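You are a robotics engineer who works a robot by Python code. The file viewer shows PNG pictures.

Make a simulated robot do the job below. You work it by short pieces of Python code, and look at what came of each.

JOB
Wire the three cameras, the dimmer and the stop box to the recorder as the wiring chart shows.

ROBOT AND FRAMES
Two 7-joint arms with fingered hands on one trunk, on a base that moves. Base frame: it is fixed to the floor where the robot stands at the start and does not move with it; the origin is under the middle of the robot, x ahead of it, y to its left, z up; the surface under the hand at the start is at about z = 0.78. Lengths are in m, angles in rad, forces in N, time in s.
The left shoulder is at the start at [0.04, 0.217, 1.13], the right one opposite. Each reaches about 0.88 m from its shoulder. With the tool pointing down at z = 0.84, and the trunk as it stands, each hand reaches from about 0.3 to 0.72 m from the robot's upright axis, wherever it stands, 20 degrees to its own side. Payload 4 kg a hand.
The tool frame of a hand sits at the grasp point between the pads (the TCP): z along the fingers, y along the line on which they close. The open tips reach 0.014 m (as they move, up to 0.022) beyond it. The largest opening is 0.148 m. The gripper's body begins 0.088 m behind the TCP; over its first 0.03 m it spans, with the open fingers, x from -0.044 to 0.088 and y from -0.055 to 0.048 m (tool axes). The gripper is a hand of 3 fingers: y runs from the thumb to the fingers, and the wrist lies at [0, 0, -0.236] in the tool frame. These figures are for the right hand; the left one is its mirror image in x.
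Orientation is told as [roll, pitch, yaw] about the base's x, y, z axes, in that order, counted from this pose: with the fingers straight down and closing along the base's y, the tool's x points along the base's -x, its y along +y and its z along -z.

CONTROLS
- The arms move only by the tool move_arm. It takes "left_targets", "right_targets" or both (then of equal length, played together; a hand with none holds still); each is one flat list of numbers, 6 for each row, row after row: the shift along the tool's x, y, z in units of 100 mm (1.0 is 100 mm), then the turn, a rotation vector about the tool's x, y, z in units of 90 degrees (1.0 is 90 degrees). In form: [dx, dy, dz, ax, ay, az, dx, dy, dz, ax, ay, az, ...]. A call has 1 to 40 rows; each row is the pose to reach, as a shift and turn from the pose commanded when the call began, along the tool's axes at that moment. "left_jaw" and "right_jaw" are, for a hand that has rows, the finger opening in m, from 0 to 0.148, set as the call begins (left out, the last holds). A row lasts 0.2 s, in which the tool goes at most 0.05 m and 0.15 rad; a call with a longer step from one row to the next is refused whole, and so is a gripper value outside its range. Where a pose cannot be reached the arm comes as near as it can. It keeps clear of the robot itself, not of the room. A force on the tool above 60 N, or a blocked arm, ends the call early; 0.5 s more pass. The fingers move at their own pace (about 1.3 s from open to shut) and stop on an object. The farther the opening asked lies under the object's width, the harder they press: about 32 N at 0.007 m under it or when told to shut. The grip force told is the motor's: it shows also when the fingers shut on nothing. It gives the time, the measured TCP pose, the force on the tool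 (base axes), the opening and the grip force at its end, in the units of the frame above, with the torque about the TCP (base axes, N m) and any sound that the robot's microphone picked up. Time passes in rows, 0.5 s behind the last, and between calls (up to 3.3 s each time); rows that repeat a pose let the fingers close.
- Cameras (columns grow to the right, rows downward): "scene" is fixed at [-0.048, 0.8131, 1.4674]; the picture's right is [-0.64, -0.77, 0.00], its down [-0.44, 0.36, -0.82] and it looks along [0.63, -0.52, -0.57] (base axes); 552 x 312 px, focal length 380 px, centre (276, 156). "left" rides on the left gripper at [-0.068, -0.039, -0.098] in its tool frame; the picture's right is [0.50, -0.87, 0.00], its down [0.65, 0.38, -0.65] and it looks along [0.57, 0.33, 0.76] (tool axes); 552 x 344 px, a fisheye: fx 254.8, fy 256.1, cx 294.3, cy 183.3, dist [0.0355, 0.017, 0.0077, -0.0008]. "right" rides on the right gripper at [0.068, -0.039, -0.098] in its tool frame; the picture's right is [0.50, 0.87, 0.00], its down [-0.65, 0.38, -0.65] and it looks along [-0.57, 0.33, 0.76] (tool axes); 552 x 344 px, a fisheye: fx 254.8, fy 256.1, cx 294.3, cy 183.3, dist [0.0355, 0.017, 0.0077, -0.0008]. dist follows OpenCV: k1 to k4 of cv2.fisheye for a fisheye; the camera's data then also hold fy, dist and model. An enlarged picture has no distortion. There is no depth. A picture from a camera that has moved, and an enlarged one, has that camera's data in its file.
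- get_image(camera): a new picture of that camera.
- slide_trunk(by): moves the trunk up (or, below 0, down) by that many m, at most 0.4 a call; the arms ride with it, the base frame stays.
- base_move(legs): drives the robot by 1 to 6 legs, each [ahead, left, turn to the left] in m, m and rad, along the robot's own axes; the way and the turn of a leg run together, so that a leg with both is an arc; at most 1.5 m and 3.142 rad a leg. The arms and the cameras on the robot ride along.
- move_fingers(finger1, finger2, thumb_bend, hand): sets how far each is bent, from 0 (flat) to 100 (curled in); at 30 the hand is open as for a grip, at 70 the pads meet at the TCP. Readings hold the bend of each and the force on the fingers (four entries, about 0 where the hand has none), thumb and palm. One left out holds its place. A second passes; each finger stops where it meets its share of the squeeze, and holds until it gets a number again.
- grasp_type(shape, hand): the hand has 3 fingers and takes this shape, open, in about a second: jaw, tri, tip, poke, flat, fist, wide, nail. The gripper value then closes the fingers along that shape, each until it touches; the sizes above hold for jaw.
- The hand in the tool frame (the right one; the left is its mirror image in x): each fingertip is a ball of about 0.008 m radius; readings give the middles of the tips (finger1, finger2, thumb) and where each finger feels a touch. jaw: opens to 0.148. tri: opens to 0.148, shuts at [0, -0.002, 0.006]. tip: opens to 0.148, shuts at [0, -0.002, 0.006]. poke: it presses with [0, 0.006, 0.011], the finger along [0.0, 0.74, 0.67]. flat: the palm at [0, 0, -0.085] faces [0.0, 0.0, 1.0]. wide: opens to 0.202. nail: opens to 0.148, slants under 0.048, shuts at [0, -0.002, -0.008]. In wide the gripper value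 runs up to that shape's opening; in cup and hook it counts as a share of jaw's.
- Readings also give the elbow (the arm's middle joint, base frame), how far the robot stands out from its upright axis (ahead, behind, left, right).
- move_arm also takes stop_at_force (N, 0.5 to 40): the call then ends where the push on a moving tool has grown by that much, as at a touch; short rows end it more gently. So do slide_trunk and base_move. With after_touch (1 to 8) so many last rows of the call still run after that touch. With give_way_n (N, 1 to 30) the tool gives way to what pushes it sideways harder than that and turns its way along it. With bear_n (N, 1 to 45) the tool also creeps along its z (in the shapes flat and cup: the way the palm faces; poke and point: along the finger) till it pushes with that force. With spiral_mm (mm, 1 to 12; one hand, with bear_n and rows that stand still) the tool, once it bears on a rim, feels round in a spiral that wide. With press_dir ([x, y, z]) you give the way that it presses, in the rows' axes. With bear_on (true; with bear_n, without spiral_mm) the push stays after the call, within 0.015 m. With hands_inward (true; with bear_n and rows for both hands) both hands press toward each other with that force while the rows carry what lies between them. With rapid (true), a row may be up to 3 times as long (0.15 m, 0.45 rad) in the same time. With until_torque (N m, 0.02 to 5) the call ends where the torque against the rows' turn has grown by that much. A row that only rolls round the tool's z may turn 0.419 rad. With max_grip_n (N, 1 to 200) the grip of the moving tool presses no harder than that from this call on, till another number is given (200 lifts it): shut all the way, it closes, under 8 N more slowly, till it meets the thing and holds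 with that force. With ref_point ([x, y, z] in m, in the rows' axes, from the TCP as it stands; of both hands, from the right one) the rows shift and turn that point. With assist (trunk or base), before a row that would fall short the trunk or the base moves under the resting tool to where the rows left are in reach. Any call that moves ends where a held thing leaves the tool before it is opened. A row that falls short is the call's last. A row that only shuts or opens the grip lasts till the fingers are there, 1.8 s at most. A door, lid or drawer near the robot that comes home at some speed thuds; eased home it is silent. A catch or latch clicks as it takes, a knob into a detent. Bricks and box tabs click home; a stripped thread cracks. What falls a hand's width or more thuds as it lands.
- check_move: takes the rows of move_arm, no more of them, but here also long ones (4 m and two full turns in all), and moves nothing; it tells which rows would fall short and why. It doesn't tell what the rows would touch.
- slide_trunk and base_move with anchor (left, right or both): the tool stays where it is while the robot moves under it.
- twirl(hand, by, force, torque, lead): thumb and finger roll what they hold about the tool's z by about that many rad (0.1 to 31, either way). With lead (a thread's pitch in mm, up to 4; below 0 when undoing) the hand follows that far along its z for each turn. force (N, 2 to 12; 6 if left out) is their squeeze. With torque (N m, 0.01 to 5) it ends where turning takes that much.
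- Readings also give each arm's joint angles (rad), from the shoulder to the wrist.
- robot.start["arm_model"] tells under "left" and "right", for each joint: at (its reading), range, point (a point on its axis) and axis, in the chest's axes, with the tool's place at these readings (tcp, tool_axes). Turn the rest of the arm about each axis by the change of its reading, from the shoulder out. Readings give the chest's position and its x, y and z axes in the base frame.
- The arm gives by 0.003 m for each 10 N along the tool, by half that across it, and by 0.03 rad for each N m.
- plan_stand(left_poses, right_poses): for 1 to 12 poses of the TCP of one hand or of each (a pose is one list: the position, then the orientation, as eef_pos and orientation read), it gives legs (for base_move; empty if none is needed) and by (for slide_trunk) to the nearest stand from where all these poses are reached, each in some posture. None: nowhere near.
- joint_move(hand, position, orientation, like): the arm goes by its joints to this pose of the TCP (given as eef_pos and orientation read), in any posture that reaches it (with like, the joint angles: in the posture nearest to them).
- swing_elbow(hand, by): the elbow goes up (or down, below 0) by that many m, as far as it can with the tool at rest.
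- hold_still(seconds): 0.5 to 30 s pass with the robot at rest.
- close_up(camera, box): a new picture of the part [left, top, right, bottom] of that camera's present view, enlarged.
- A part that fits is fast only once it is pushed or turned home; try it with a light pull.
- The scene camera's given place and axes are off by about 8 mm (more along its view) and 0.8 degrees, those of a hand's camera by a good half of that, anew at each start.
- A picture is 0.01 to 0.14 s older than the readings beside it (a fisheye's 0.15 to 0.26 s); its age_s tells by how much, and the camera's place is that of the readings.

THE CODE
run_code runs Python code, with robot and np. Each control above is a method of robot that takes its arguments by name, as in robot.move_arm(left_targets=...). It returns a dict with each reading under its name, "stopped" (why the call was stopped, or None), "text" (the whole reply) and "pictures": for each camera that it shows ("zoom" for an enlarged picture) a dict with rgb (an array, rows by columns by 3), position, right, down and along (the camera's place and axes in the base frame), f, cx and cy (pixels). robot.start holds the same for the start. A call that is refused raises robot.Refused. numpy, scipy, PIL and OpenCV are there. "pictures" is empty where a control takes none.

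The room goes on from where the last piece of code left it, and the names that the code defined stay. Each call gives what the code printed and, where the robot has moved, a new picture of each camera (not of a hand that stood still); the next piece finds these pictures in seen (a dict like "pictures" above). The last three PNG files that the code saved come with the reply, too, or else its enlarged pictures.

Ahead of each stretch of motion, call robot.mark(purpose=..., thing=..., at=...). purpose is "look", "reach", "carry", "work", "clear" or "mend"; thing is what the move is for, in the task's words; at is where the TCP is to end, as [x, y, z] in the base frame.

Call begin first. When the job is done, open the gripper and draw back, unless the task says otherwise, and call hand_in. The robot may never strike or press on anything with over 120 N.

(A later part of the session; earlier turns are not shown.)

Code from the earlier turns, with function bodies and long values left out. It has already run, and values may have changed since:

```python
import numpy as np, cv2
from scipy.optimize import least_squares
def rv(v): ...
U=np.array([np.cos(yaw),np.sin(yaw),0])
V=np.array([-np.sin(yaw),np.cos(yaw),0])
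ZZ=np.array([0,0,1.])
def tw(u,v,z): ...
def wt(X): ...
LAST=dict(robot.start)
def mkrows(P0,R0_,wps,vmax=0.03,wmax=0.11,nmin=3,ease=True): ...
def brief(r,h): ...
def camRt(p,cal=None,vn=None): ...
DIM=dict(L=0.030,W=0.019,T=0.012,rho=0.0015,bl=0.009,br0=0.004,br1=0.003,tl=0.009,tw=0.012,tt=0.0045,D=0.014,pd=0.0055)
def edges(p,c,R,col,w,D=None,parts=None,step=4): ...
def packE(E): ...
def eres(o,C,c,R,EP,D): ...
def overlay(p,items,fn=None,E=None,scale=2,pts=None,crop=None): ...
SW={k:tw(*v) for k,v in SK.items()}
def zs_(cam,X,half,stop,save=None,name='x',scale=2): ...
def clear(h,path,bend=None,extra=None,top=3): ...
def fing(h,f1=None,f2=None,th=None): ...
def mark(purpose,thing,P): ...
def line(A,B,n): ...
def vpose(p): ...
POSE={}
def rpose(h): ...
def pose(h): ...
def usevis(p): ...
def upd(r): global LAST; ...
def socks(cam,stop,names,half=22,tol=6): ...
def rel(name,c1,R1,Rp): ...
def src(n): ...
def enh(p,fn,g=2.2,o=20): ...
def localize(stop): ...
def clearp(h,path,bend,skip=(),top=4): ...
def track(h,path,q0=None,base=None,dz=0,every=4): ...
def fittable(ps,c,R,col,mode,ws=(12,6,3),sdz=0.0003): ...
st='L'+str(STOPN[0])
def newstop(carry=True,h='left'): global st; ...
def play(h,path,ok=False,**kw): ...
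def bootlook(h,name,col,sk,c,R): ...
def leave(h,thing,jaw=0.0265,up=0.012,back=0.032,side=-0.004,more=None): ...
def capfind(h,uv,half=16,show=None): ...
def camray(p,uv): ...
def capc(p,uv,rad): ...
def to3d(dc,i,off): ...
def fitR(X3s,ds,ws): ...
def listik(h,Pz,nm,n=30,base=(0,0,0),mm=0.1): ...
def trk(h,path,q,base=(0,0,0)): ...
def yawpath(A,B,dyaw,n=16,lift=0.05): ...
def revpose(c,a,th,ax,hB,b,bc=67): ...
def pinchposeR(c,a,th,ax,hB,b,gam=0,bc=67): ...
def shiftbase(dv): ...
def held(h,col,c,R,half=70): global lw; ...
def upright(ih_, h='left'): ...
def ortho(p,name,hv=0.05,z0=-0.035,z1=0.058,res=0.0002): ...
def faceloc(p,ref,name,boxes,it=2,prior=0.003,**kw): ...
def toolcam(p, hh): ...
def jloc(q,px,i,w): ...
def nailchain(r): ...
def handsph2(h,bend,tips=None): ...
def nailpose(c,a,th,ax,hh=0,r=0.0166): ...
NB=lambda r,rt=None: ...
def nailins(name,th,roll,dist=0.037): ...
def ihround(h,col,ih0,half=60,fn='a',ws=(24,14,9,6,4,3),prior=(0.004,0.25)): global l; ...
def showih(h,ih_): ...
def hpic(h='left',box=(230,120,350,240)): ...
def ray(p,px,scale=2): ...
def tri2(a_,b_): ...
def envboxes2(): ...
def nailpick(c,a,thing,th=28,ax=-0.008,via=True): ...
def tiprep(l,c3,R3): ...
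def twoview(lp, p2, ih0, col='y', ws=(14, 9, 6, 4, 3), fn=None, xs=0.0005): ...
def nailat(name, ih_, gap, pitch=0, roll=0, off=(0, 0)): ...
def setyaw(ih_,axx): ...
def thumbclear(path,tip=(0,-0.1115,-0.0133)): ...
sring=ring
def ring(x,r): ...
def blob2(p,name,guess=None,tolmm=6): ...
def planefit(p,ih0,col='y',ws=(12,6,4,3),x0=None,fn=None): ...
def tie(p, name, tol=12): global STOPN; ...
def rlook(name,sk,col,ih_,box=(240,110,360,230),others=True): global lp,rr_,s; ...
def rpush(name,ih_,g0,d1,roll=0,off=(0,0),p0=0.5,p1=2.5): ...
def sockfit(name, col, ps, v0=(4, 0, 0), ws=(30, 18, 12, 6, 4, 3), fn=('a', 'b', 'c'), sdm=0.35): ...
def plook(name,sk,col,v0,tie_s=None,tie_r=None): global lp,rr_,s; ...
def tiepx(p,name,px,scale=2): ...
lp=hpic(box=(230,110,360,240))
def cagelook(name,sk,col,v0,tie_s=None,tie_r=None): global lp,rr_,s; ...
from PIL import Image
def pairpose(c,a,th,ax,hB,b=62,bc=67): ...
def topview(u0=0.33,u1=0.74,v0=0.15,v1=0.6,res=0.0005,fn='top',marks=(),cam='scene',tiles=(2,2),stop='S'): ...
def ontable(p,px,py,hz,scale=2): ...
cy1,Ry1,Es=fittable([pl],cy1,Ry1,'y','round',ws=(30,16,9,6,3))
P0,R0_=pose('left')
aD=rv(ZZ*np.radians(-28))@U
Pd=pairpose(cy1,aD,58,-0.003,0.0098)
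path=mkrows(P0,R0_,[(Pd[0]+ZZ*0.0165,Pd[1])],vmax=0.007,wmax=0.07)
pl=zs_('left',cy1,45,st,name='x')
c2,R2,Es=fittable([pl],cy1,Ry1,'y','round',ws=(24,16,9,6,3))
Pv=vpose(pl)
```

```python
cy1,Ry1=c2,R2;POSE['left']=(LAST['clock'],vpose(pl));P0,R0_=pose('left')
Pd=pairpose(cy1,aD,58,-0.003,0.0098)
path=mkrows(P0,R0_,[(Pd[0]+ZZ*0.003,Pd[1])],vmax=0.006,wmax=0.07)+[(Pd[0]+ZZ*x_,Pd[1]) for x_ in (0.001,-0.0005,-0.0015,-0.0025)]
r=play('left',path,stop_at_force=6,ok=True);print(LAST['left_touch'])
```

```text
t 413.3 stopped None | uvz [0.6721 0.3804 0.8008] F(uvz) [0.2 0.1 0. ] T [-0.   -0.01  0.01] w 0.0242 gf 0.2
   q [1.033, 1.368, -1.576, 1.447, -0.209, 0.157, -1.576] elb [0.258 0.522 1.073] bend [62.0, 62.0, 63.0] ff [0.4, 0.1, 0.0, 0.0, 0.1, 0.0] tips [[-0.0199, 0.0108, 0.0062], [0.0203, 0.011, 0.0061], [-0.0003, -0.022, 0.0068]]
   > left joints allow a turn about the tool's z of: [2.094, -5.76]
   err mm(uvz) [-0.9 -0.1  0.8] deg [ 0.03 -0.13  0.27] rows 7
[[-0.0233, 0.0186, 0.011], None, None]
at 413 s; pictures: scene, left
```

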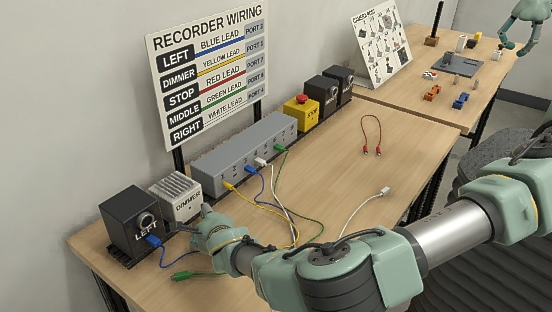

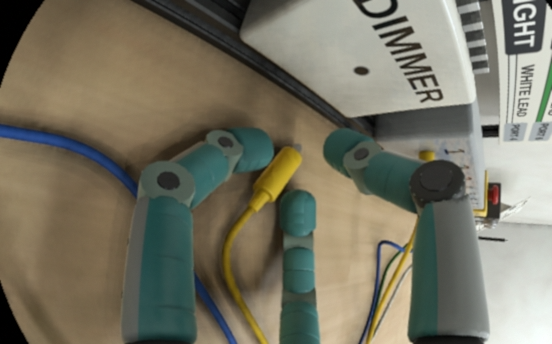

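```python
POSE['left']=(LAST['clock'],path[-1]);P0,R0_=pose('left')
r=play('left',line((P0,R0_),(P0-ZZ*0.0028,R0_),2));Plow=(P0-ZZ*0.0028,R0_)
r=fing('left',69,69);print(LAST['left_touch'])
Pr,Rr=rpose('left')
for t_ in LAST['left_touch']:
    if t_ is not None: print(wt(Pr+Rr@np.array(t_)).round(4))
z=robot.close_up(camera='left',box=[230,100,370,240])
```

```text
t 414.6 stopped None | uvz [0.6729 0.3806 0.8026] F(uvz) [-0.1 -1.4  7.7] T [0.   0.01 0.02] w 0.025 gf 4.6
   q [1.002, 1.363, -1.541, 1.438, -0.195, 0.162, -1.595] elb [0.257 0.52  1.07 ] bend [62.0, 62.0, 63.0] ff [4.2, 3.6, 0.1, 0.0, 0.1, 0.0] tips [[-0.0193, 0.0122, 0.0048], [0.0195, 0.0113, 0.0057], [-0.0003, -0.022, 0.0068]]
   > left joints allow a turn about the tool's z of: [2.094, -5.76]
   err mm(uvz) [0.8 0.2 4.6] deg [ 0.4   0.01 -0.13] rows 2
t 415.5 stopped None | uvz [0.6721 0.3816 0.7976] F(uvz) [-0.9 -0.1  1.1] T [-0.01 -0.03  0.02] w 0.0178 gf 0.5
   q [0.991, 1.361, -1.534, 1.435, -0.192, 0.164, -1.604] elb [0.257 0.522 1.065] bend [64.0, 64.0, 63.0] ff [0.8, 0.7, 0.0, 0.0, 0.0, 0.1] tips [[-0.0164, 0.0063, 0.0082], [0.0159, 0.0064, 0.0078], [-0.0003, -0.022, 0.0068]]
[[-0.02, 0.0129, 0.0128], [0.019, 0.0138, 0.0135], None]
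[0.6852 0.3974 0.78  ]
[0.6669 0.363  0.7787]
at 416 s; pictures: scene, left, 1637_zoom.png
```

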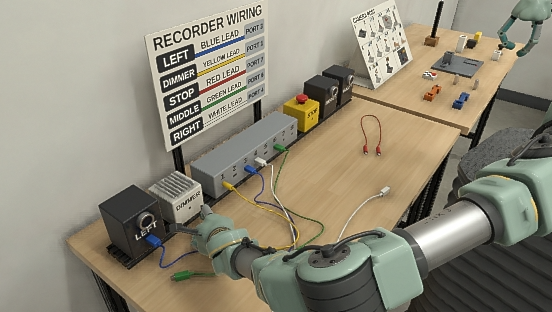

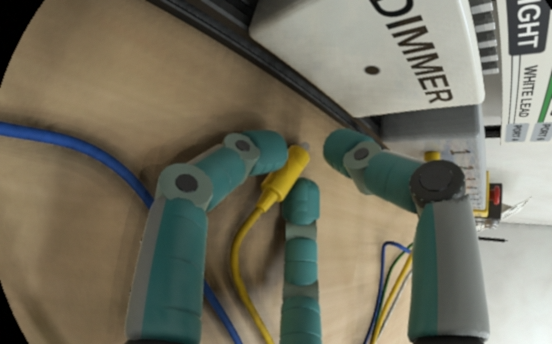

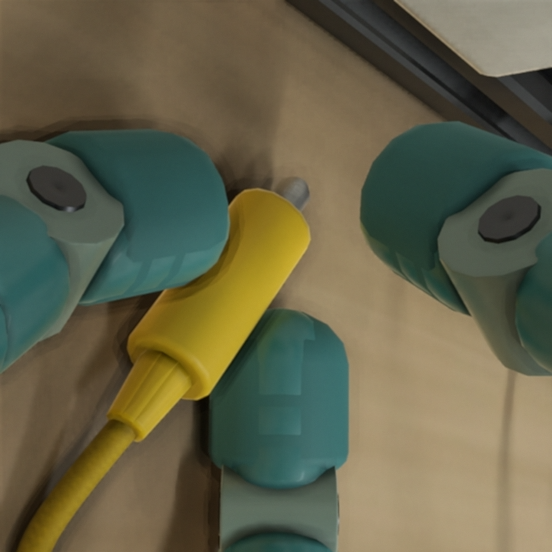

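```python
r=fing('left',69,69);print(LAST['left_touch'])
Pr,Rr=rpose('left')
for t_ in LAST['left_touch']:
    if t_ is not None: print(wt(Pr+Rr@np.array(t_)).round(4))
z=robot.close_up(camera='left',box=[230,100,370,240])
```

```text
t 416.4 stopped None | uvz [0.6724 0.3812 0.7972] F(uvz) [-0.4  0.4  0.2] T [-0.01  0.01  0.  ] w 0.0154 gf 5.2
   q [0.99, 1.361, -1.534, 1.435, -0.192, 0.162, -1.604] elb [0.257 0.522 1.065] bend [66.0, 66.0, 63.0] ff [5.0, 4.9, 0.0, 0.0, 0.1, 0.1] tips [[-0.0122, 0.0053, 0.008], [0.0117, 0.0054, 0.0076], [-0.0003, -0.022, 0.0068]]
[[-0.0067, 0.0065, 0.007], [0.0063, 0.0057, 0.0086], None]
[0.6778 0.3859 0.788 ]
[0.6733 0.3736 0.7878]
at 416 s; pictures: scene, 1640_zoom.png
```

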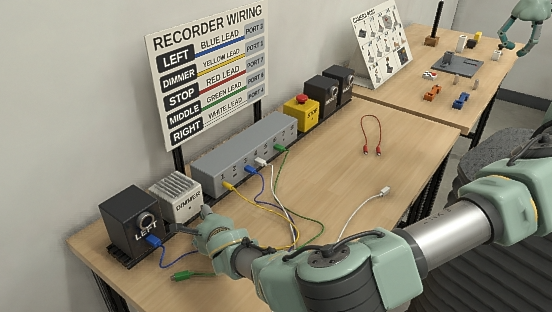

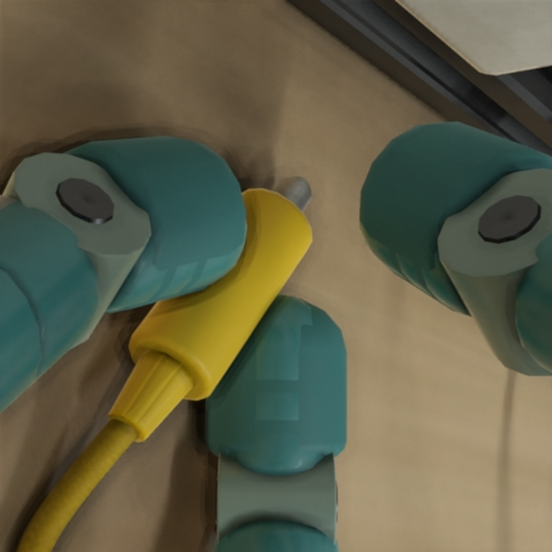

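```python
POSE['left']=(LAST['clock'],Plow);P0,R0_=pose('left')
cN=tw(0.655,0.368,cy1[2]);Rz=rv(ZZ*np.radians(24))
Pe=(cN+Rz@(P0-cy1)+ZZ*0.008,Rz@R0_)
path=mkrows(P0,R0_,[(P0+ZZ*0.006,R0_),Pe],vmax=0.008,wmax=0.07)
track('left',path,every=3)
mark('carry','yellow plug for the dimmer',Pe[0])
r=play('left',path+[path[-1]]);print(LAST['left_touch'])
c1,R1,ih=held('left','y',cN+ZZ*0.008,Rz@Ry1,half=50);showih('left',ih)
```

```text
2 [ 1.01  1.36 -1.57  1.46 -0.18  0.12 -1.57] elb [0.26 0.52 1.07] m 1.00 dq 0.05
    5 [ 1.02  1.38 -1.61  1.71  0.05 -0.42 -1.38] elb [0.25 0.53 1.08] m 0.80 dq 0.22
    7 [ 1.01  1.36 -1.59  1.8   0.15 -0.68 -1.28] elb [0.26 0.52 1.07] m 0.71 dq 0.09
t 418.6 stopped None | uvz [0.65   0.3664 0.805 ] F(uvz) [ 0.4 -0.1  0.8] T [-0.02 -0.01 -0.02] w 0.0156 gf 4.2
   q [1.119, 1.375, -1.703, 1.827, 0.133, -0.688, -1.236] elb [0.258 0.523 1.078] bend [66.0, 66.0, 63.0] ff [4.9, 4.8, 0.0, 0.0, 0.0, 0.0] tips [[-0.0122, 0.0066, 0.008], [0.0116, 0.0063, 0.0078], [-0.0003, -0.022, 0.0068]]
   > left joints allow a turn about the tool's z of: [2.094, -6.283]
   err mm(uvz) [-2.7  0.1 -0.2] deg [ 0.17  0.14 -0.45] rows 9
[[-0.0056, 0.0068, 0.0079], [0.0057, 0.0068, 0.0092], None]
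  fit n [184] med px 0.58 sd(mm,deg) [ 0.11  0.14  0.1  11.47  0.24  0.31]
  in hand mm [-1.2  6.8  8.9] axis [ 0.087 -0.487  0.869] thick [ 0.996  0.049 -0.072]
  touch [array([-1.3,  0.5, -4.3]), array([ 0.8, -0.1,  6.9]), None] tips [array([ -1.7,   0.6, -10.9]), array([ 0.4,  1.1, 12.8]), array([12.3, 26.2, -0.3])]
  world [0.6552 0.3682 0.7933] [ 0.9872 -0.1545 -0.0406]
  centre [-1.2  6.8  8.9] axis [ 0.087 -0.487  0.869] theta_rel 60.8
   touch [[-1.3, 4.3, 0.5], [0.8, -6.9, -0.1], None]
   tips  [[-1.7, 10.9, 0.6], [0.4, -12.8, 1.0], [12.3, 0.2, 26.2]]
at 419 s; pictures: scene, left, a.png
```

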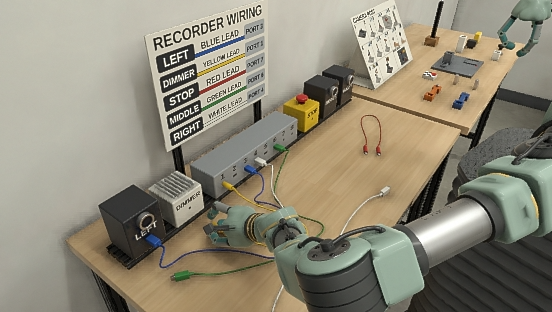

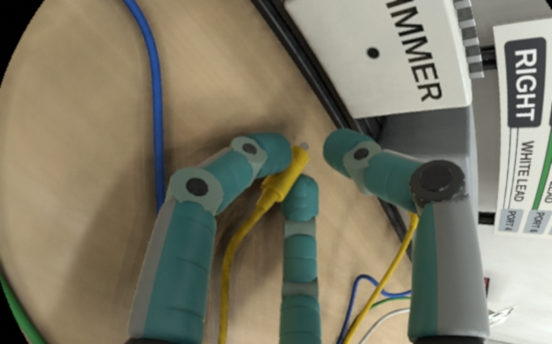

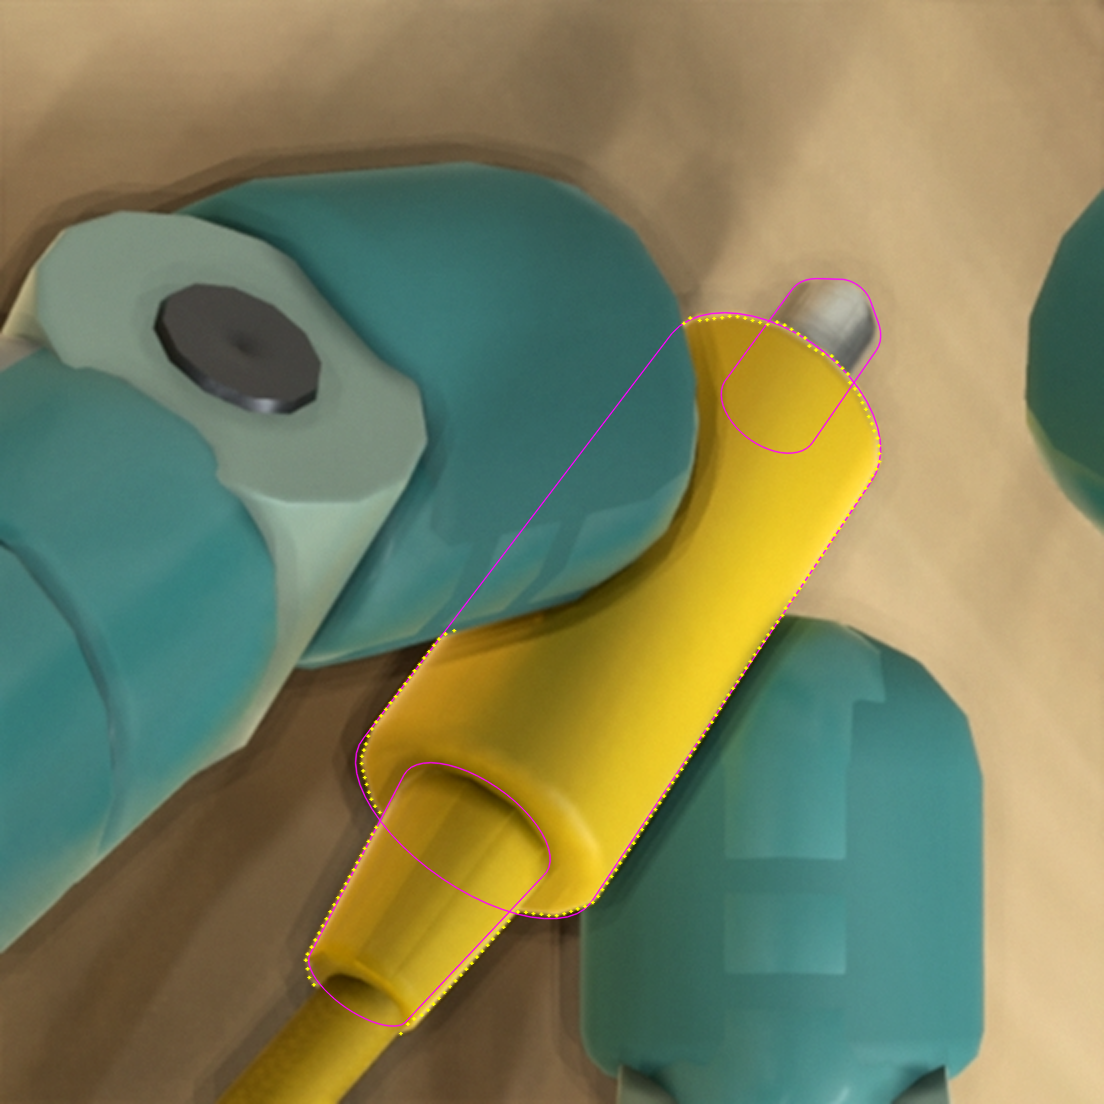

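```python
def ihlook(col,ih_,box=(240,110,360,230),fn='a'):
    global lp
    lp=hpic(box=box);ih_=planefit(lp,ih_,col,fn=fn,x0=np.mean([t_[0] for t_ in LAST['left_fingertips'][:2]]))
    ax=ih_[1][:,0];up=np.array([0,-ax[2],ax[1]]);m=np.mean(LAST['left_fingertips'][:2],0)-ih_[0];t_=np.array(LAST['left_fingertips'])
    print('  balls along %.2f up %.2f sep %.1f'%(m@ax*1000,m@up*1000,np.linalg.norm(t_[0]-t_[1])*1000),'centre',(ih_[0]*1000).round(2));return ih_
ih=ihlook('y',ih)
r=play('left',[pose('left')],max_grip_n=200)
r=fing('left',69.5,69.5);print(LAST['left_touch']);ih=ihlook('y',ih)
r=upd(robot.hold_still(seconds=2));brief(r,'left');ih=ihlook('y',ih)
```

```text
theta_rel 61.0  ref along -13.18 up 6.88  n 151 med 0.59 dil -1.3
  balls along -1.63 up 2.01 sep 23.8 centre [-0.3   7.42 10.31]
t 418.8 stopped None | uvz [0.65   0.3663 0.805 ] F(uvz) [0.3 0.3 0. ] T [ 0.    0.   -0.02] w 0.0156 gf 4.5
   q [1.119, 1.375, -1.703, 1.827, 0.133, -0.688, -1.236] elb [0.258 0.521 1.076] bend [66.0, 66.0, 63.0] ff [4.9, 4.6, 0.0, 0.1, 0.1, 0.0] tips [[-0.0122, 0.0066, 0.008], [0.0116, 0.0063, 0.0078], [-0.0003, -0.022, 0.0068]]
   > left joints allow a turn about the tool's z of: [2.094, -6.283]
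   err mm(uvz) [-0.  -0.1  0. ] deg [-0.06 -0.02 -0.08] rows 1
t 419.7 stopped None | uvz [0.65   0.3662 0.805 ] F(uvz) [ 0.1 -0.2 -0.2] T [-0.    0.03 -0.01] w 0.0145 gf 10.7
   q [1.119, 1.375, -1.703, 1.827, 0.133, -0.688, -1.237] elb [0.258 0.521 1.076] bend [68.0, 67.0, 63.0] ff [11.4, 11.0, 0.0, 0.1, 0.0, 0.1] tips [[-0.0111, 0.0047, 0.0063], [0.0115, 0.0053, 0.0063], [-0.0003, -0.022, 0.0068]]
[[-0.0067, 0.0061, 0.0067], [0.0061, 0.0059, 0.0076], None]
  theta_rel 60.7  ref along -12.82 up 5.90  n 146 med 0.94 dil -1.5
  balls along -1.99 up 3.02 sep 22.6 centre [0.2  6.67 9.52]
t 421.7 stopped None | uvz [0.65   0.3662 0.8049] F(uvz) [-0.8  0.4 -0.2] T [ 0.02 -0.01 -0.05] w 0.0142 gf 11.3
   q [1.119, 1.375, -1.703, 1.827, 0.133, -0.688, -1.237] elb [0.258 0.521 1.076] bend [68.0, 67.0, 63.0] ff [11.5, 11.3, 0.0, 0.0, 0.0, 0.0] tips [[-0.0111, 0.0047, 0.0063], [0.0121, 0.0053, 0.0075], [-0.0003, -0.022, 0.0068]]
  theta_rel 60.7  ref along -12.89 up 6.05  n 146 med 0.92 dil -1.3
  balls along -1.53 up 2.89 sep 23.2 centre [0.5  6.78 9.66]
at 422 s; pictures: scene, a.png
```

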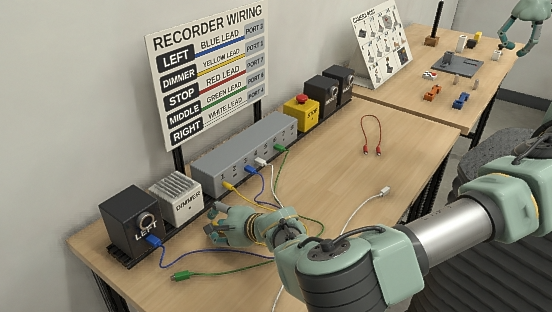

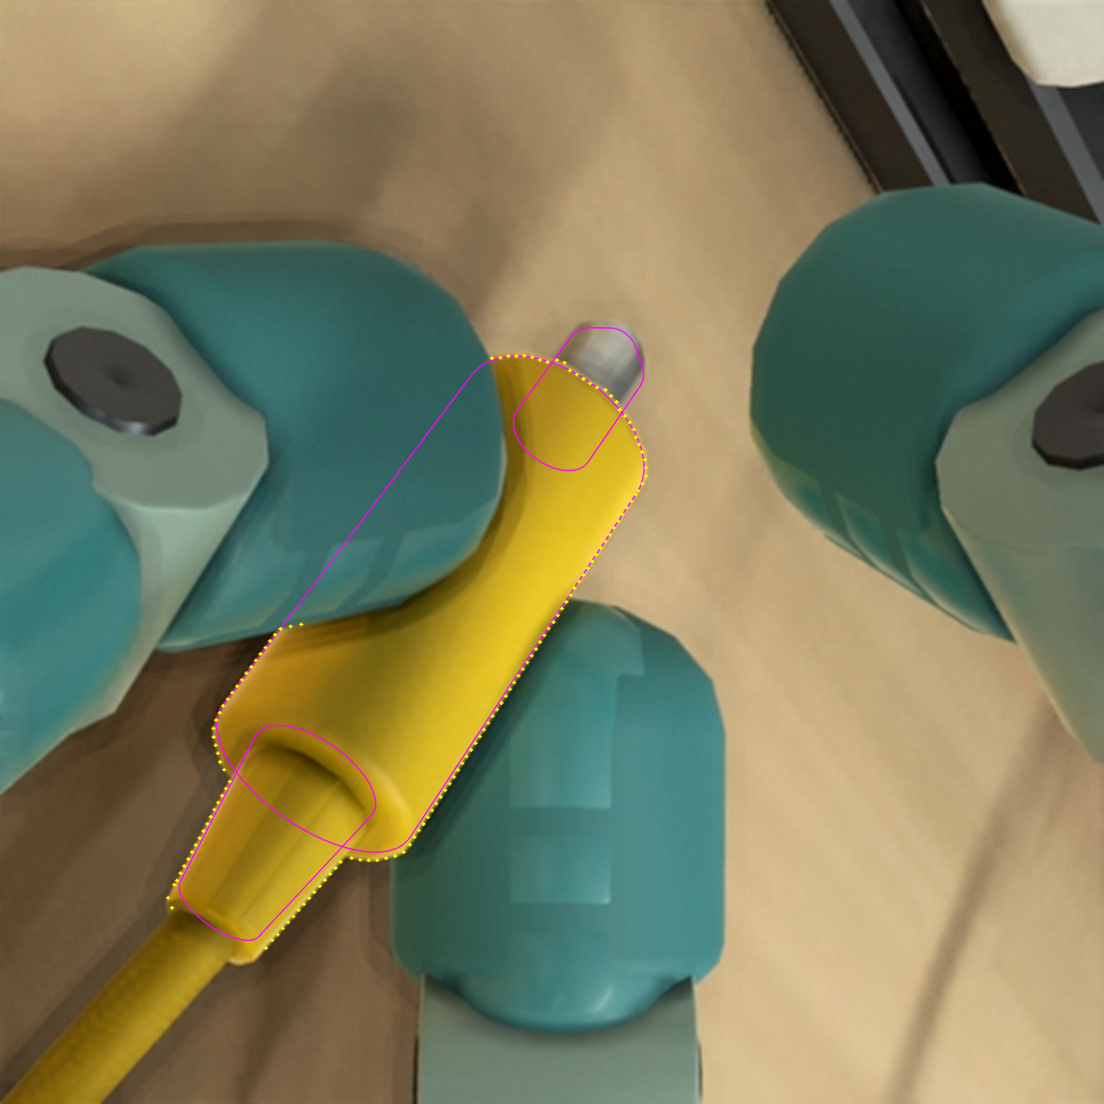

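```python
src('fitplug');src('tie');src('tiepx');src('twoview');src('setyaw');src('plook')
def fit5(p,ih0,col,ws=(14,9,6,4,3),x0=None,fn='a',along0=-0.0015):
    # plug in the hand from the hand camera alone: yaw free, the pinch point held midway between the two fingertips
    Pv=vpose(p);o,C=camRt(p);x0=np.mean([t_[0] for t_ in LAST['left_fingertips'][:2]]) if x0 is None else x0
    ax0=ih0[1][:,0];up=np.array([0,-ax0[2],ax0[1]]);up/=np.linalg.norm(up)
    def un(v):
        R_=rv(up*v[4]*0.03)@rv([v[2]*0.03,0,0])@ih0[1];return np.array([x0-R_[0,0]*along0,ih0[0][1]+v[0]*1e-3,ih0[0][2]+v[1]*1e-3]),R_
    v=np.zeros(5)
    for w in ws:
        c_,R_=un(v);E=edges(p,Pv[0]+Pv[1]@c_,Pv[1]@R_,col,max(w,6));EP=packE(E);px=np.linalg.norm(Pv[0]-o)/p['f']
        f=lambda v_:np.r_[(eres(o,C,Pv[0]+Pv[1]@un(v_)[0],Pv[1]@un(v_)[1],EP,DIM)/px-v_[3])/max(0.9,w/6),v_[3]/1.0]
        r_=least_squares(f,v,loss='cauchy');v=r_.x
    c_,R_=un(v);ax=R_[:,0];m=np.mean(LAST['left_fingertips'][:2],0)-c_;up=np.array([0,-ax[2],ax[1]])
    print('  theta_rel %.1f axis.x %.3f balls along %.2f up %.2f  n %d med %.2f dil %.1f'%(np.degrees(np.arctan2(ax[2],-ax[1])),ax[0],m@ax*1000,m@up*1000,len(E),np.median(np.abs(r_.fun)),v[3]),'centre',(c_*1000).round(1),'pin tip',((c_+ax*0.0241)*1000).round(1))
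    if fn: overlay(enh(p,None,1.3,5),[(Pv[0]+Pv[1]@c_,Pv[1]@R_,col)],fn,E)
    return c_,R_
ih=fit5(lp,ih,'y',x0=0.0)
Pi=nailat('DIM',ih,0.006,1);P0,R0_=pose('left')
path=mkrows(P0,R0_,[(Pi[0]-U*0.015-ZZ*0.004,Pi[1]),Pi],vmax=0.012,wmax=0.07)
clearp('left',path,LAST['left_bend'],skip=('y1',));track('left',path,every=3)
for b in (63,66,68): clear('left',[nailat('DIM',ih,-0.005,1)],[68,67,b])
```

```text
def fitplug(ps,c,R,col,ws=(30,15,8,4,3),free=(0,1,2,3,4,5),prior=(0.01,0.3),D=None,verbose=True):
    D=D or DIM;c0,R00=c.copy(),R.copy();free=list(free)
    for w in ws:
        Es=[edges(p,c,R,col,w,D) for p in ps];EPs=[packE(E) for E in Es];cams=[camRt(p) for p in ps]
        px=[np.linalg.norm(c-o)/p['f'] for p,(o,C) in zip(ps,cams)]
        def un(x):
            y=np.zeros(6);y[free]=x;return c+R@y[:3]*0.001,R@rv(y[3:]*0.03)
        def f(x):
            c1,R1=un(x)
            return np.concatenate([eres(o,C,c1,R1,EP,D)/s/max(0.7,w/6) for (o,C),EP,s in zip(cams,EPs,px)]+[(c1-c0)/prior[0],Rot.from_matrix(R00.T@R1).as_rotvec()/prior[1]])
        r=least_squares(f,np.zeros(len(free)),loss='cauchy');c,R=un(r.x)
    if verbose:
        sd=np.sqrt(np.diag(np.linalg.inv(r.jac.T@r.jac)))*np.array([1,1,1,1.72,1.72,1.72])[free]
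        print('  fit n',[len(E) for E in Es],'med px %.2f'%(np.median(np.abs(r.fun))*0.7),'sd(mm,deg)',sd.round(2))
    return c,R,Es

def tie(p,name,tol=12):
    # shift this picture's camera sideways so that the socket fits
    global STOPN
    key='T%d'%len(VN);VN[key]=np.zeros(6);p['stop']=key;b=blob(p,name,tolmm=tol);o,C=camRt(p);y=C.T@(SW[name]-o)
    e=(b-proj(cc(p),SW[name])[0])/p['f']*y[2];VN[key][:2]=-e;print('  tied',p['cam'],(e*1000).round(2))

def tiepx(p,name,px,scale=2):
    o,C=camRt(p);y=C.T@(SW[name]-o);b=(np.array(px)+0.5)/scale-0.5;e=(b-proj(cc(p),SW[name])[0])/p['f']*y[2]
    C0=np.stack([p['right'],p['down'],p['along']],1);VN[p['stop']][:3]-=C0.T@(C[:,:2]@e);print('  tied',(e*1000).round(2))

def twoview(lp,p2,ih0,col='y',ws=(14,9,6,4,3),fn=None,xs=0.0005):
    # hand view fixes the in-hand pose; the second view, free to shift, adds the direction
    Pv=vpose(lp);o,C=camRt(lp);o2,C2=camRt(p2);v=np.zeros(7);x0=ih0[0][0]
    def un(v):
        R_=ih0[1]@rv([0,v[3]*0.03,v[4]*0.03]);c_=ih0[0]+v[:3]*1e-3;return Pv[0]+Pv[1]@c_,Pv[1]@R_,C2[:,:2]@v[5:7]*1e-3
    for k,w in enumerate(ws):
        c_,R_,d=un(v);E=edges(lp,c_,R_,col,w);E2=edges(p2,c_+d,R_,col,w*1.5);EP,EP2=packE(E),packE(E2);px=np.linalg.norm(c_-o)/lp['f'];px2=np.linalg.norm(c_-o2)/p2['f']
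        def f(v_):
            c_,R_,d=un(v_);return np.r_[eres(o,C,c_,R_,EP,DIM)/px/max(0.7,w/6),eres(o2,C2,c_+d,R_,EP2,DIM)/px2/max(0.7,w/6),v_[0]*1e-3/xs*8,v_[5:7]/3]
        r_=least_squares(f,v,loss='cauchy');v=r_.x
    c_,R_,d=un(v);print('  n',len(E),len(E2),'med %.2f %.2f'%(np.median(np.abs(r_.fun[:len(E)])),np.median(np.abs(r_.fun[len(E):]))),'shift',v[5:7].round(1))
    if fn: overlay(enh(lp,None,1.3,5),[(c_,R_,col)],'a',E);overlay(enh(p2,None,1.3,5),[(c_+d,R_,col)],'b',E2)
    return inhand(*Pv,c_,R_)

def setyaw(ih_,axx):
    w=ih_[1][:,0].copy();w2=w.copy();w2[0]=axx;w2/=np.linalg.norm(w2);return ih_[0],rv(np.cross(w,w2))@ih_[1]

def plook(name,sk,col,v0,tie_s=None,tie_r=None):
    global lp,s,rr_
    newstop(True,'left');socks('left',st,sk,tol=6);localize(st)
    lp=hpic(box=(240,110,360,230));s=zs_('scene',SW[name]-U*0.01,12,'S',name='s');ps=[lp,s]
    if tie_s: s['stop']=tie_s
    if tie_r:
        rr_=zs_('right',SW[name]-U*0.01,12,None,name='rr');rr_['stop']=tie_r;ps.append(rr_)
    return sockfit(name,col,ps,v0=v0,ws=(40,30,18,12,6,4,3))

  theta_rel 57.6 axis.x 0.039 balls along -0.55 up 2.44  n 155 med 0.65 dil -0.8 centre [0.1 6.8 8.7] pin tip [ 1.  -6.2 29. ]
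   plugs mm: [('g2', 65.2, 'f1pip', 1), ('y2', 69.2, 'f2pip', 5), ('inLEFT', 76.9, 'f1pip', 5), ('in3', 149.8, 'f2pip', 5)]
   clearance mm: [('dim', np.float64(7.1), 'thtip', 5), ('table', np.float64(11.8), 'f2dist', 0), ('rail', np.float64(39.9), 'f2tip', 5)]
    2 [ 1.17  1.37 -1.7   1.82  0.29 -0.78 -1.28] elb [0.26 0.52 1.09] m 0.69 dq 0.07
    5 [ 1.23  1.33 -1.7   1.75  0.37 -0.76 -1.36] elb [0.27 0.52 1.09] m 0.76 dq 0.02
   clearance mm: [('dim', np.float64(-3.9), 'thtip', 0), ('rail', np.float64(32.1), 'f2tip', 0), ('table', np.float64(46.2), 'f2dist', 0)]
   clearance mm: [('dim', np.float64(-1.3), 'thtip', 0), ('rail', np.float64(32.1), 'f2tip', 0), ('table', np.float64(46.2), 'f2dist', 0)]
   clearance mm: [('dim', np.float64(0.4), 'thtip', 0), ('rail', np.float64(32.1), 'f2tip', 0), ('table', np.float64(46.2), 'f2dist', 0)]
at 422 s; pictures: a.png
```

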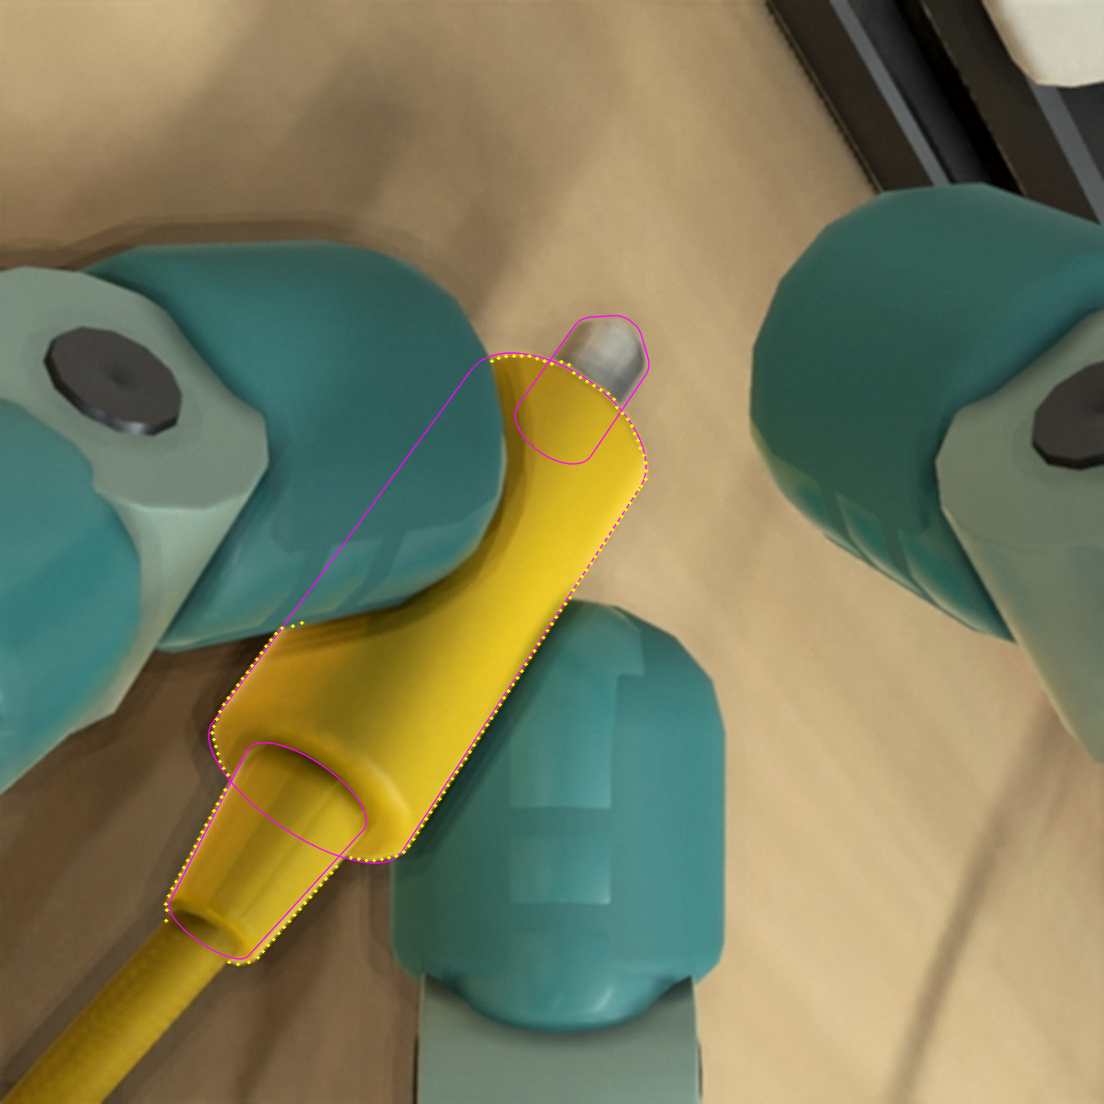

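```python
P0,R0_=pose('left')
for b in (50,40,30,20,12): clear('left',[(P0,R0_)],[68,67,b],top=2)
Pi=nailat('DIM',ih,0.006,0.5)
path=mkrows(P0,R0_,[(P0+ZZ*0.022+U*0.004+V*0.005,R0_),(Pi[0]-U*0.014-ZZ*0.003,Pi[1]),Pi],vmax=0.012,wmax=0.07)
clear('left',path+[nailat('DIM',ih,-0.007,1)],[68,67,12],top=4)
```

```text
clearance mm: [('table', np.float64(6.1), 'f2dist', 0), ('dim', np.float64(30.5), 'thtip', 0)]
   clearance mm: [('table', np.float64(6.1), 'f2dist', 0), ('dim', np.float64(20.6), 'thtip', 0)]
   clearance mm: [('table', np.float64(6.1), 'f2dist', 0), ('dim', np.float64(10.6), 'thtip', 0)]
   clearance mm: [('table', np.float64(6.1), 'f2dist', 0), ('dim', np.float64(10.6), 'thtip', 0)]
   clearance mm: [('table', np.float64(6.1), 'f2dist', 0), ('dim', np.float64(10.6), 'thtip', 0)]
   clearance mm: [('dim', np.float64(7.7), 'thtip', 2), ('table', np.float64(10.7), 'f2dist', 0), ('rail', np.float64(30.8), 'f2tip', 7), ('LEFT', np.float64(53.1), 'f1dip', 7)]
at 422 s; pictures: none, as the robot has not moved
```

```python
mark('carry','yellow plug to the dimmer',Pi[0])
r=fing('left',th=10)
if LAST['left_bend'][2]>20: r=fing('left',th=10)
t_=np.array(LAST['left_fingertips'][2]);print([wt(P_+R_@t_).round(3) for P_,R_ in path])
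```

```text
t 423.0 stopped None | uvz [0.65   0.3663 0.805 ] F(uvz) [-0.3  0.1 -1.1] T [-0.02  0.    0.  ] w 0.0847 gf 13.5
   q [1.119, 1.375, -1.703, 1.827, 0.133, -0.688, -1.237] elb [0.258 0.521 1.076] bend [68.0, 66.0, 34.0] ff [13.7, 13.8, 0.0, 0.0, 0.0, 0.0] tips [[-0.0109, 0.0061, 0.0065], [0.0138, 0.0069, 0.0065], [0.0002, -0.0927, -0.0012]]
t 424.0 stopped None | uvz [0.65   0.3663 0.805 ] F(uvz) [-0.4  0.6  0.9] T [-0.02  0.    0.  ] w 0.1016 gf 9.5
   q [1.119, 1.375, -1.703, 1.827, 0.133, -0.688, -1.236] elb [0.258 0.521 1.076] bend [65.0, 69.0, 18.0] ff [9.5, 9.7, 0.0, 0.0, 0.0, 0.0] tips [[-0.0135, 0.0076, 0.0088], [0.0089, 0.0028, 0.0063], [0.0004, -0.1077, -0.0094]]
[array([0.7  , 0.365, 0.905]), array([0.701, 0.367, 0.914]), array([0.704, 0.371, 0.924]), array([0.713, 0.382, 0.933]), array([0.723, 0.389, 0.938]), array([0.731, 0.389, 0.94 ]), array([0.736, 0.389, 0.941])]
at 424 s; pictures: scene, left
```

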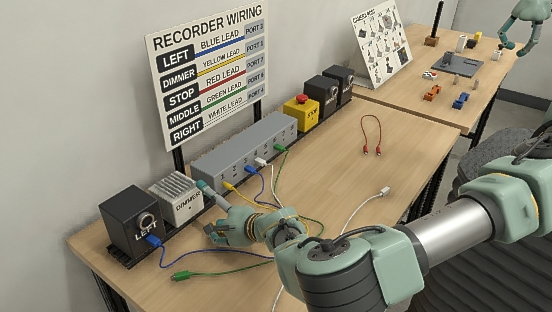

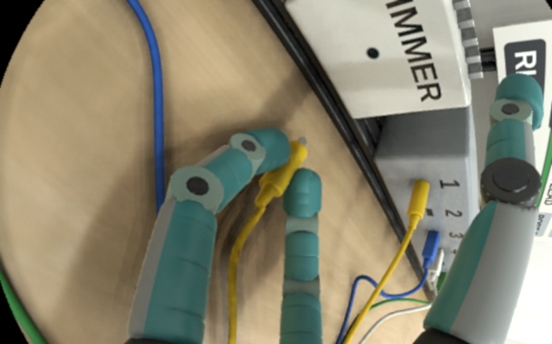

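```python
r=upd(robot.hold_still(seconds=0.6));brief(r,'left');print(LAST['left_touch'])
lp=hpic(box=(240,110,360,230));ih=fit5(lp,ih,'y',ws=(24,14,9,6,4,3));showih('left',ih)
```

```text
t 424.7 stopped None | uvz [0.65   0.3662 0.8049] F(uvz) [-0.7 -0.4  0.2] T [-0.01 -0.02  0.02] w 0.1031 gf 9.5
   q [1.119, 1.375, -1.703, 1.827, 0.133, -0.688, -1.237] elb [0.258 0.521 1.076] bend [65.0, 69.0, 14.0] ff [9.2, 9.7, 0.1, 0.0, 0.0, 0.0] tips [[-0.0123, 0.0076, 0.0092], [0.0088, 0.0039, 0.0066], [0.0001, -0.1083, -0.0103]]
[[-0.0067, 0.0094, 0.0092], [0.0052, 0.0068, 0.0083], None]
  theta_rel 61.9 axis.x 0.005 balls along -0.78 up 3.54  n 151 med 0.72 dil -0.6 centre [-1.7  8.5 10.3] pin tip [-1.6 -2.9 31.5]
  centre [-1.7  8.5 10.3] axis [ 0.005 -0.471  0.882] theta_rel 61.9
   touch [[-1.4, 5.0, -0.3], [-0.9, -6.9, 2.4], None]
   tips  [[-0.6, 10.6, 1.3], [-1.0, -10.5, 5.8], [36.9, -1.7, 112.7]]
at 425 s; pictures: scene, a.png
```

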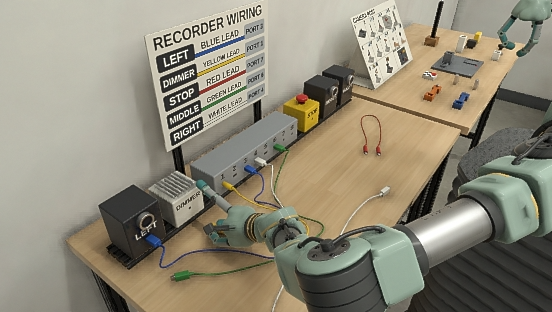

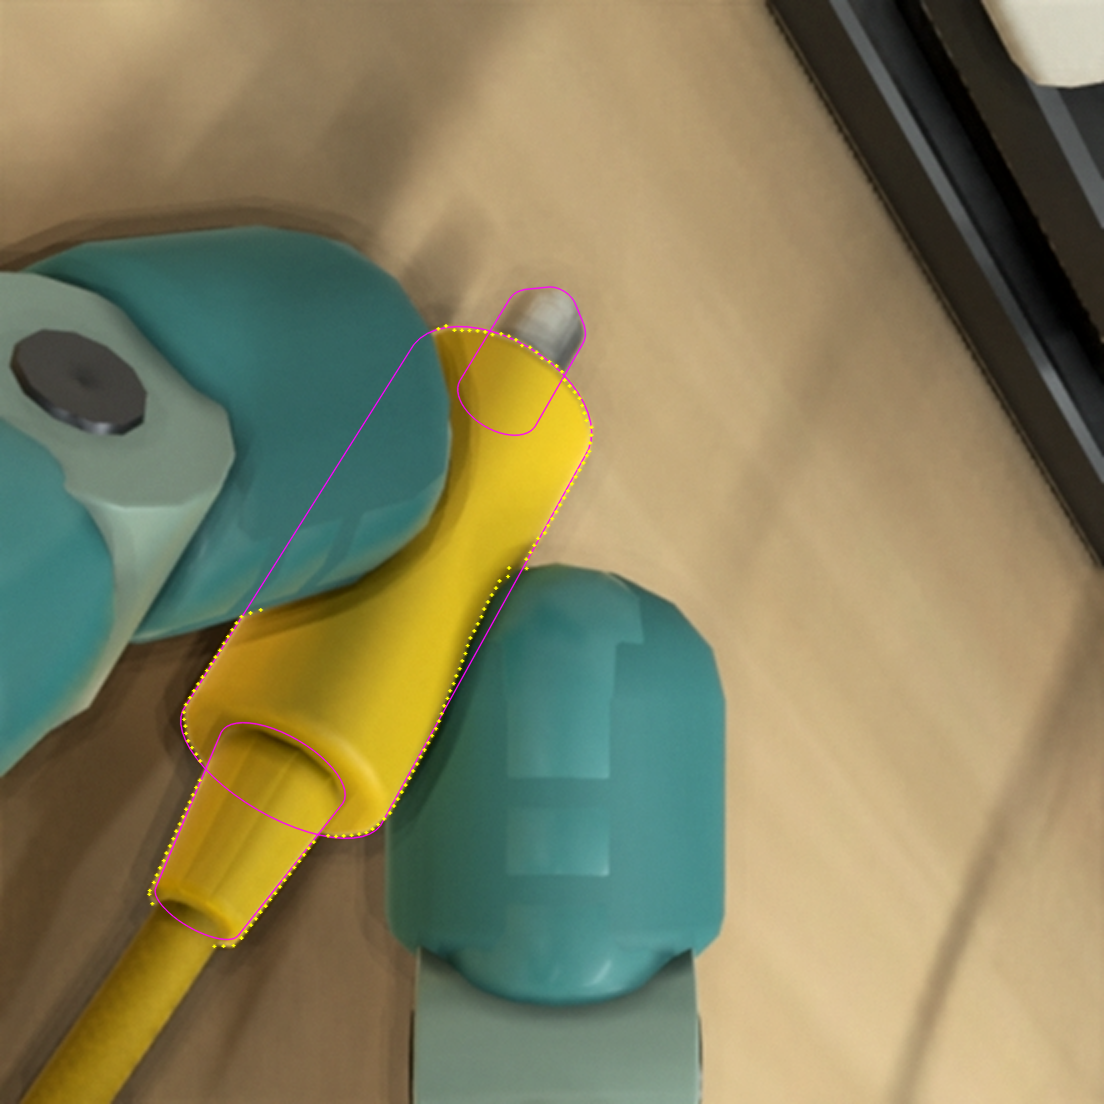

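```python
r=upd(robot.hold_still(seconds=2));brief(r,'left');print(LAST['left_touch'])
lp0=lp;lp=hpic(box=(240,110,360,230));ih2=fit5(lp,ih,'y',x0=ih[0][0]);showih('left',ih2)
d=np.abs(lp['rgb'].astype(int)-lp0['rgb']).sum(2);Image.fromarray(np.clip(d*3,0,255).astype(np.uint8)).save('d1.png')
```

```text
t 426.7 stopped None | uvz [0.65   0.3663 0.805 ] F(uvz) [0.  0.5 0.8] T [-0.01 -0.02  0.  ] w 0.1031 gf 9.2
   q [1.119, 1.375, -1.703, 1.827, 0.133, -0.688, -1.237] elb [0.258 0.521 1.076] bend [65.0, 69.0, 14.0] ff [9.2, 9.7, 0.0, 0.1, 0.0, 0.0] tips [[-0.0123, 0.0076, 0.0092], [0.0088, 0.0039, 0.0066], [0.0001, -0.1083, -0.0103]]
[[-0.0065, 0.0086, 0.0092], [0.0051, 0.0074, 0.0086], None]
  theta_rel 61.9 axis.x -0.000 balls along -0.82 up 3.60  n 153 med 0.81 dil -0.8 centre [-1.7  8.5 10.3] pin tip [-1.8 -2.8 31.6]
  centre [-1.7  8.5 10.3] axis [-0.    -0.472  0.882] theta_rel 61.9
   touch [[-1.0, 4.8, 0.5], [-1.0, -6.8, 1.8], None]
   tips  [[-0.5, 10.6, 1.4], [-1.1, -10.5, 5.8], [36.9, -1.9, 112.7]]
at 427 s; pictures: scene, a.png, d1.png
```

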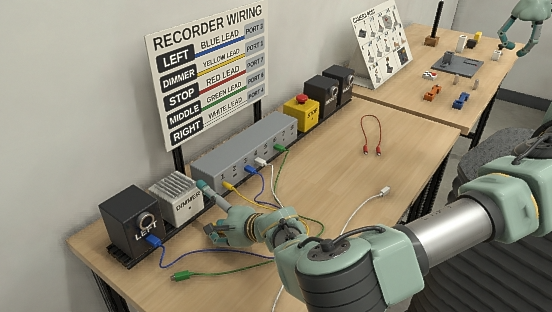

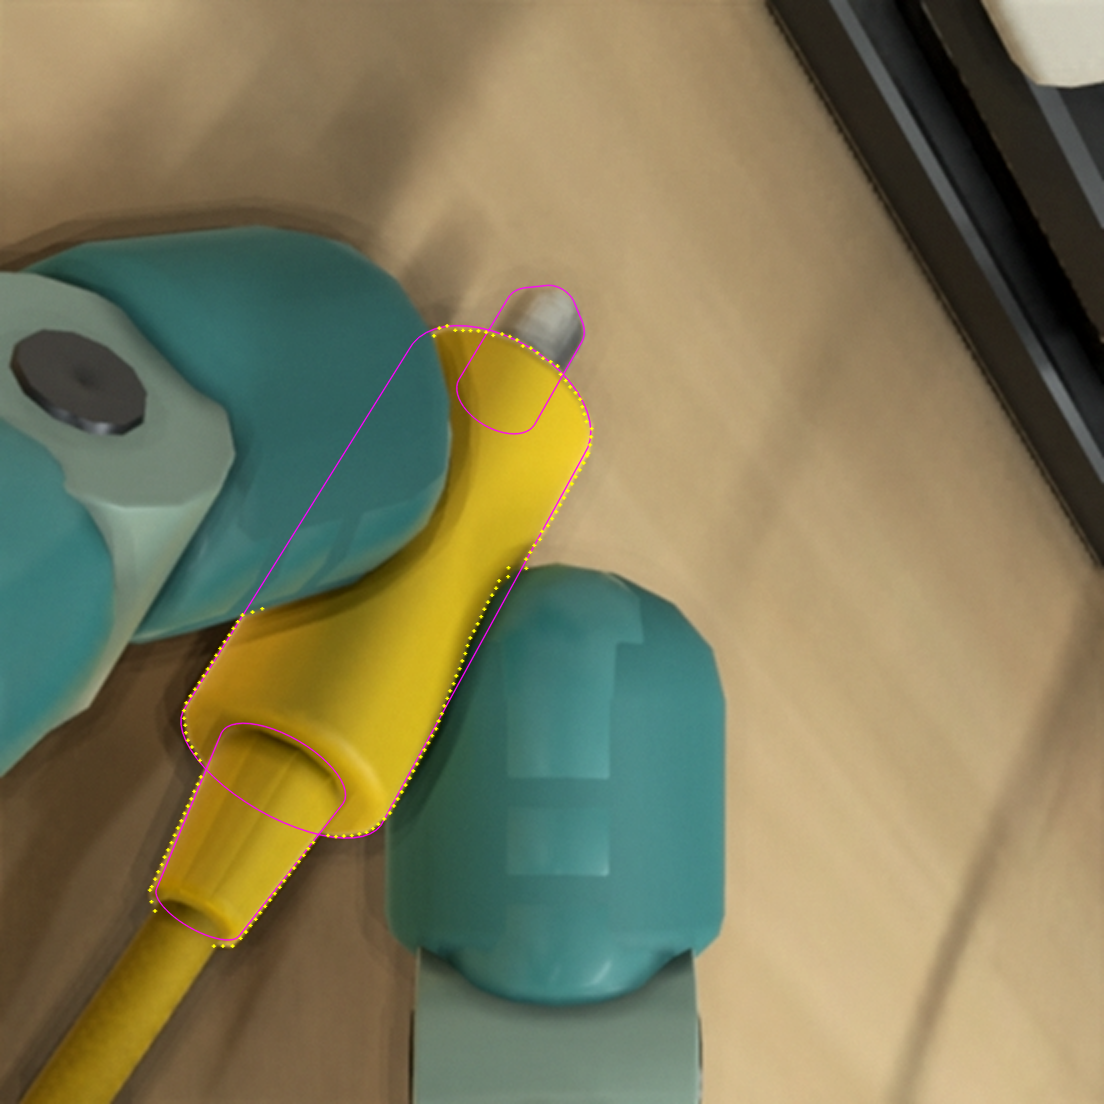

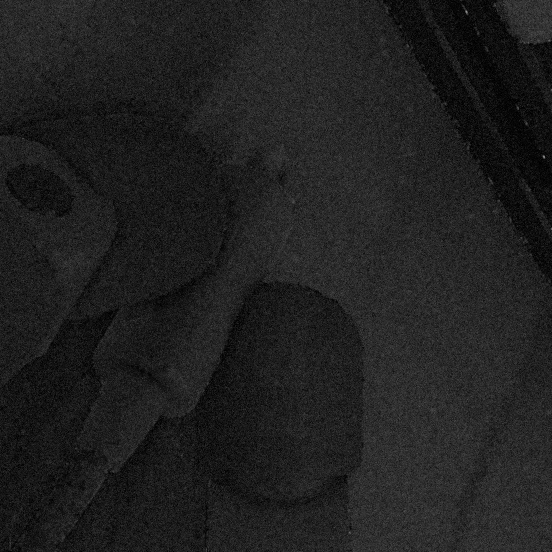

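```python
ih=ih2;P0,R0_=pose('left')
Pi=nailat('DIM',ih,0.007,0.5)
path=mkrows(P0,R0_,[(P0+ZZ*0.022+U*0.006+V*0.006,R0_),(Pi[0]-U*0.012-ZZ*0.003,Pi[1]),Pi],vmax=0.011,wmax=0.07)
r=play('left',path+[path[-1]]*2);print(LAST['left_touch'])
newstop(False,'left');socks('left',st,['DIM'],tol=6);localize(st)
lp=hpic(box=(240,100,360,220));ih=fit5(lp,ih,'y',fn=None)
Pv=vpose(lp);c_,R_=Pv[0]+Pv[1]@ih[0],Pv[1]@ih[1];rel('DIM',c_,R_,R_);print('  axis',wt(R_[:,0]))
overlay(enh(lp,None,1.5,5),[(c_,R_,'y')],'a',pts=[sring('DIM')])
s=zs_('scene',SW['DIM']-U*0.01,14,'S',name='s');rr_=zs_('right',SW['DIM']-U*0.01,12,None,name='rr')
overlay(enh(s,None,1.5,5),[(c_,R_,'y')],'b',pts=[sring('DIM')]);_=overlay(enh(rr_,None,1.5,5),[(c_,R_,'y')],'c',pts=[sring('DIM')])
```

```text
t 428.5 stopped None | uvz [0.6845 0.3843 0.8473] F(uvz) [-0.2 -0.1 -0.4] T [ 0.01  0.02 -0.01] w 0.1031 gf 9.6
   q [1.175, 1.368, -1.66, 1.782, 0.199, -0.721, -1.269] elb [0.265 0.518 1.082] bend [65.0, 69.0, 14.0] ff [9.1, 9.7, 0.1, 0.0, 0.0, 0.0] tips [[-0.0123, 0.0076, 0.0092], [0.0088, 0.0039, 0.0066], [0.0001, -0.1083, -0.0103]]
   > left joints allow a turn about the tool's z of: [2.094, -6.283]
   err mm(uvz) [ 0.9  0.9 -0.1] deg [-0.17 -0.02  0.18] rows 9
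[[-0.0069, 0.0084, 0.0091], [0.0049, 0.0067, 0.0085], None]
  s DIM [20.6 -0.1]
  loc L125 [-1.1 -0.   0. ] [-0.   -0.1  -0.02] res 0.4
  theta_rel 60.6 axis.x -0.011 balls along -0.52 up 3.36  n 153 med 0.62 dil 0.5 centre [-1.8  8.4 10. ] pin tip [-2.  -3.4 31. ]
tip - socket (u,v,z) mm [-6.97 -1.87  0.23]  roll/pitch/yaw deg [0. 0. 0.]
  axis [0.9994 0.0109 0.0328]
at 429 s; pictures: scene, left, a.png, b.png, c.png
```

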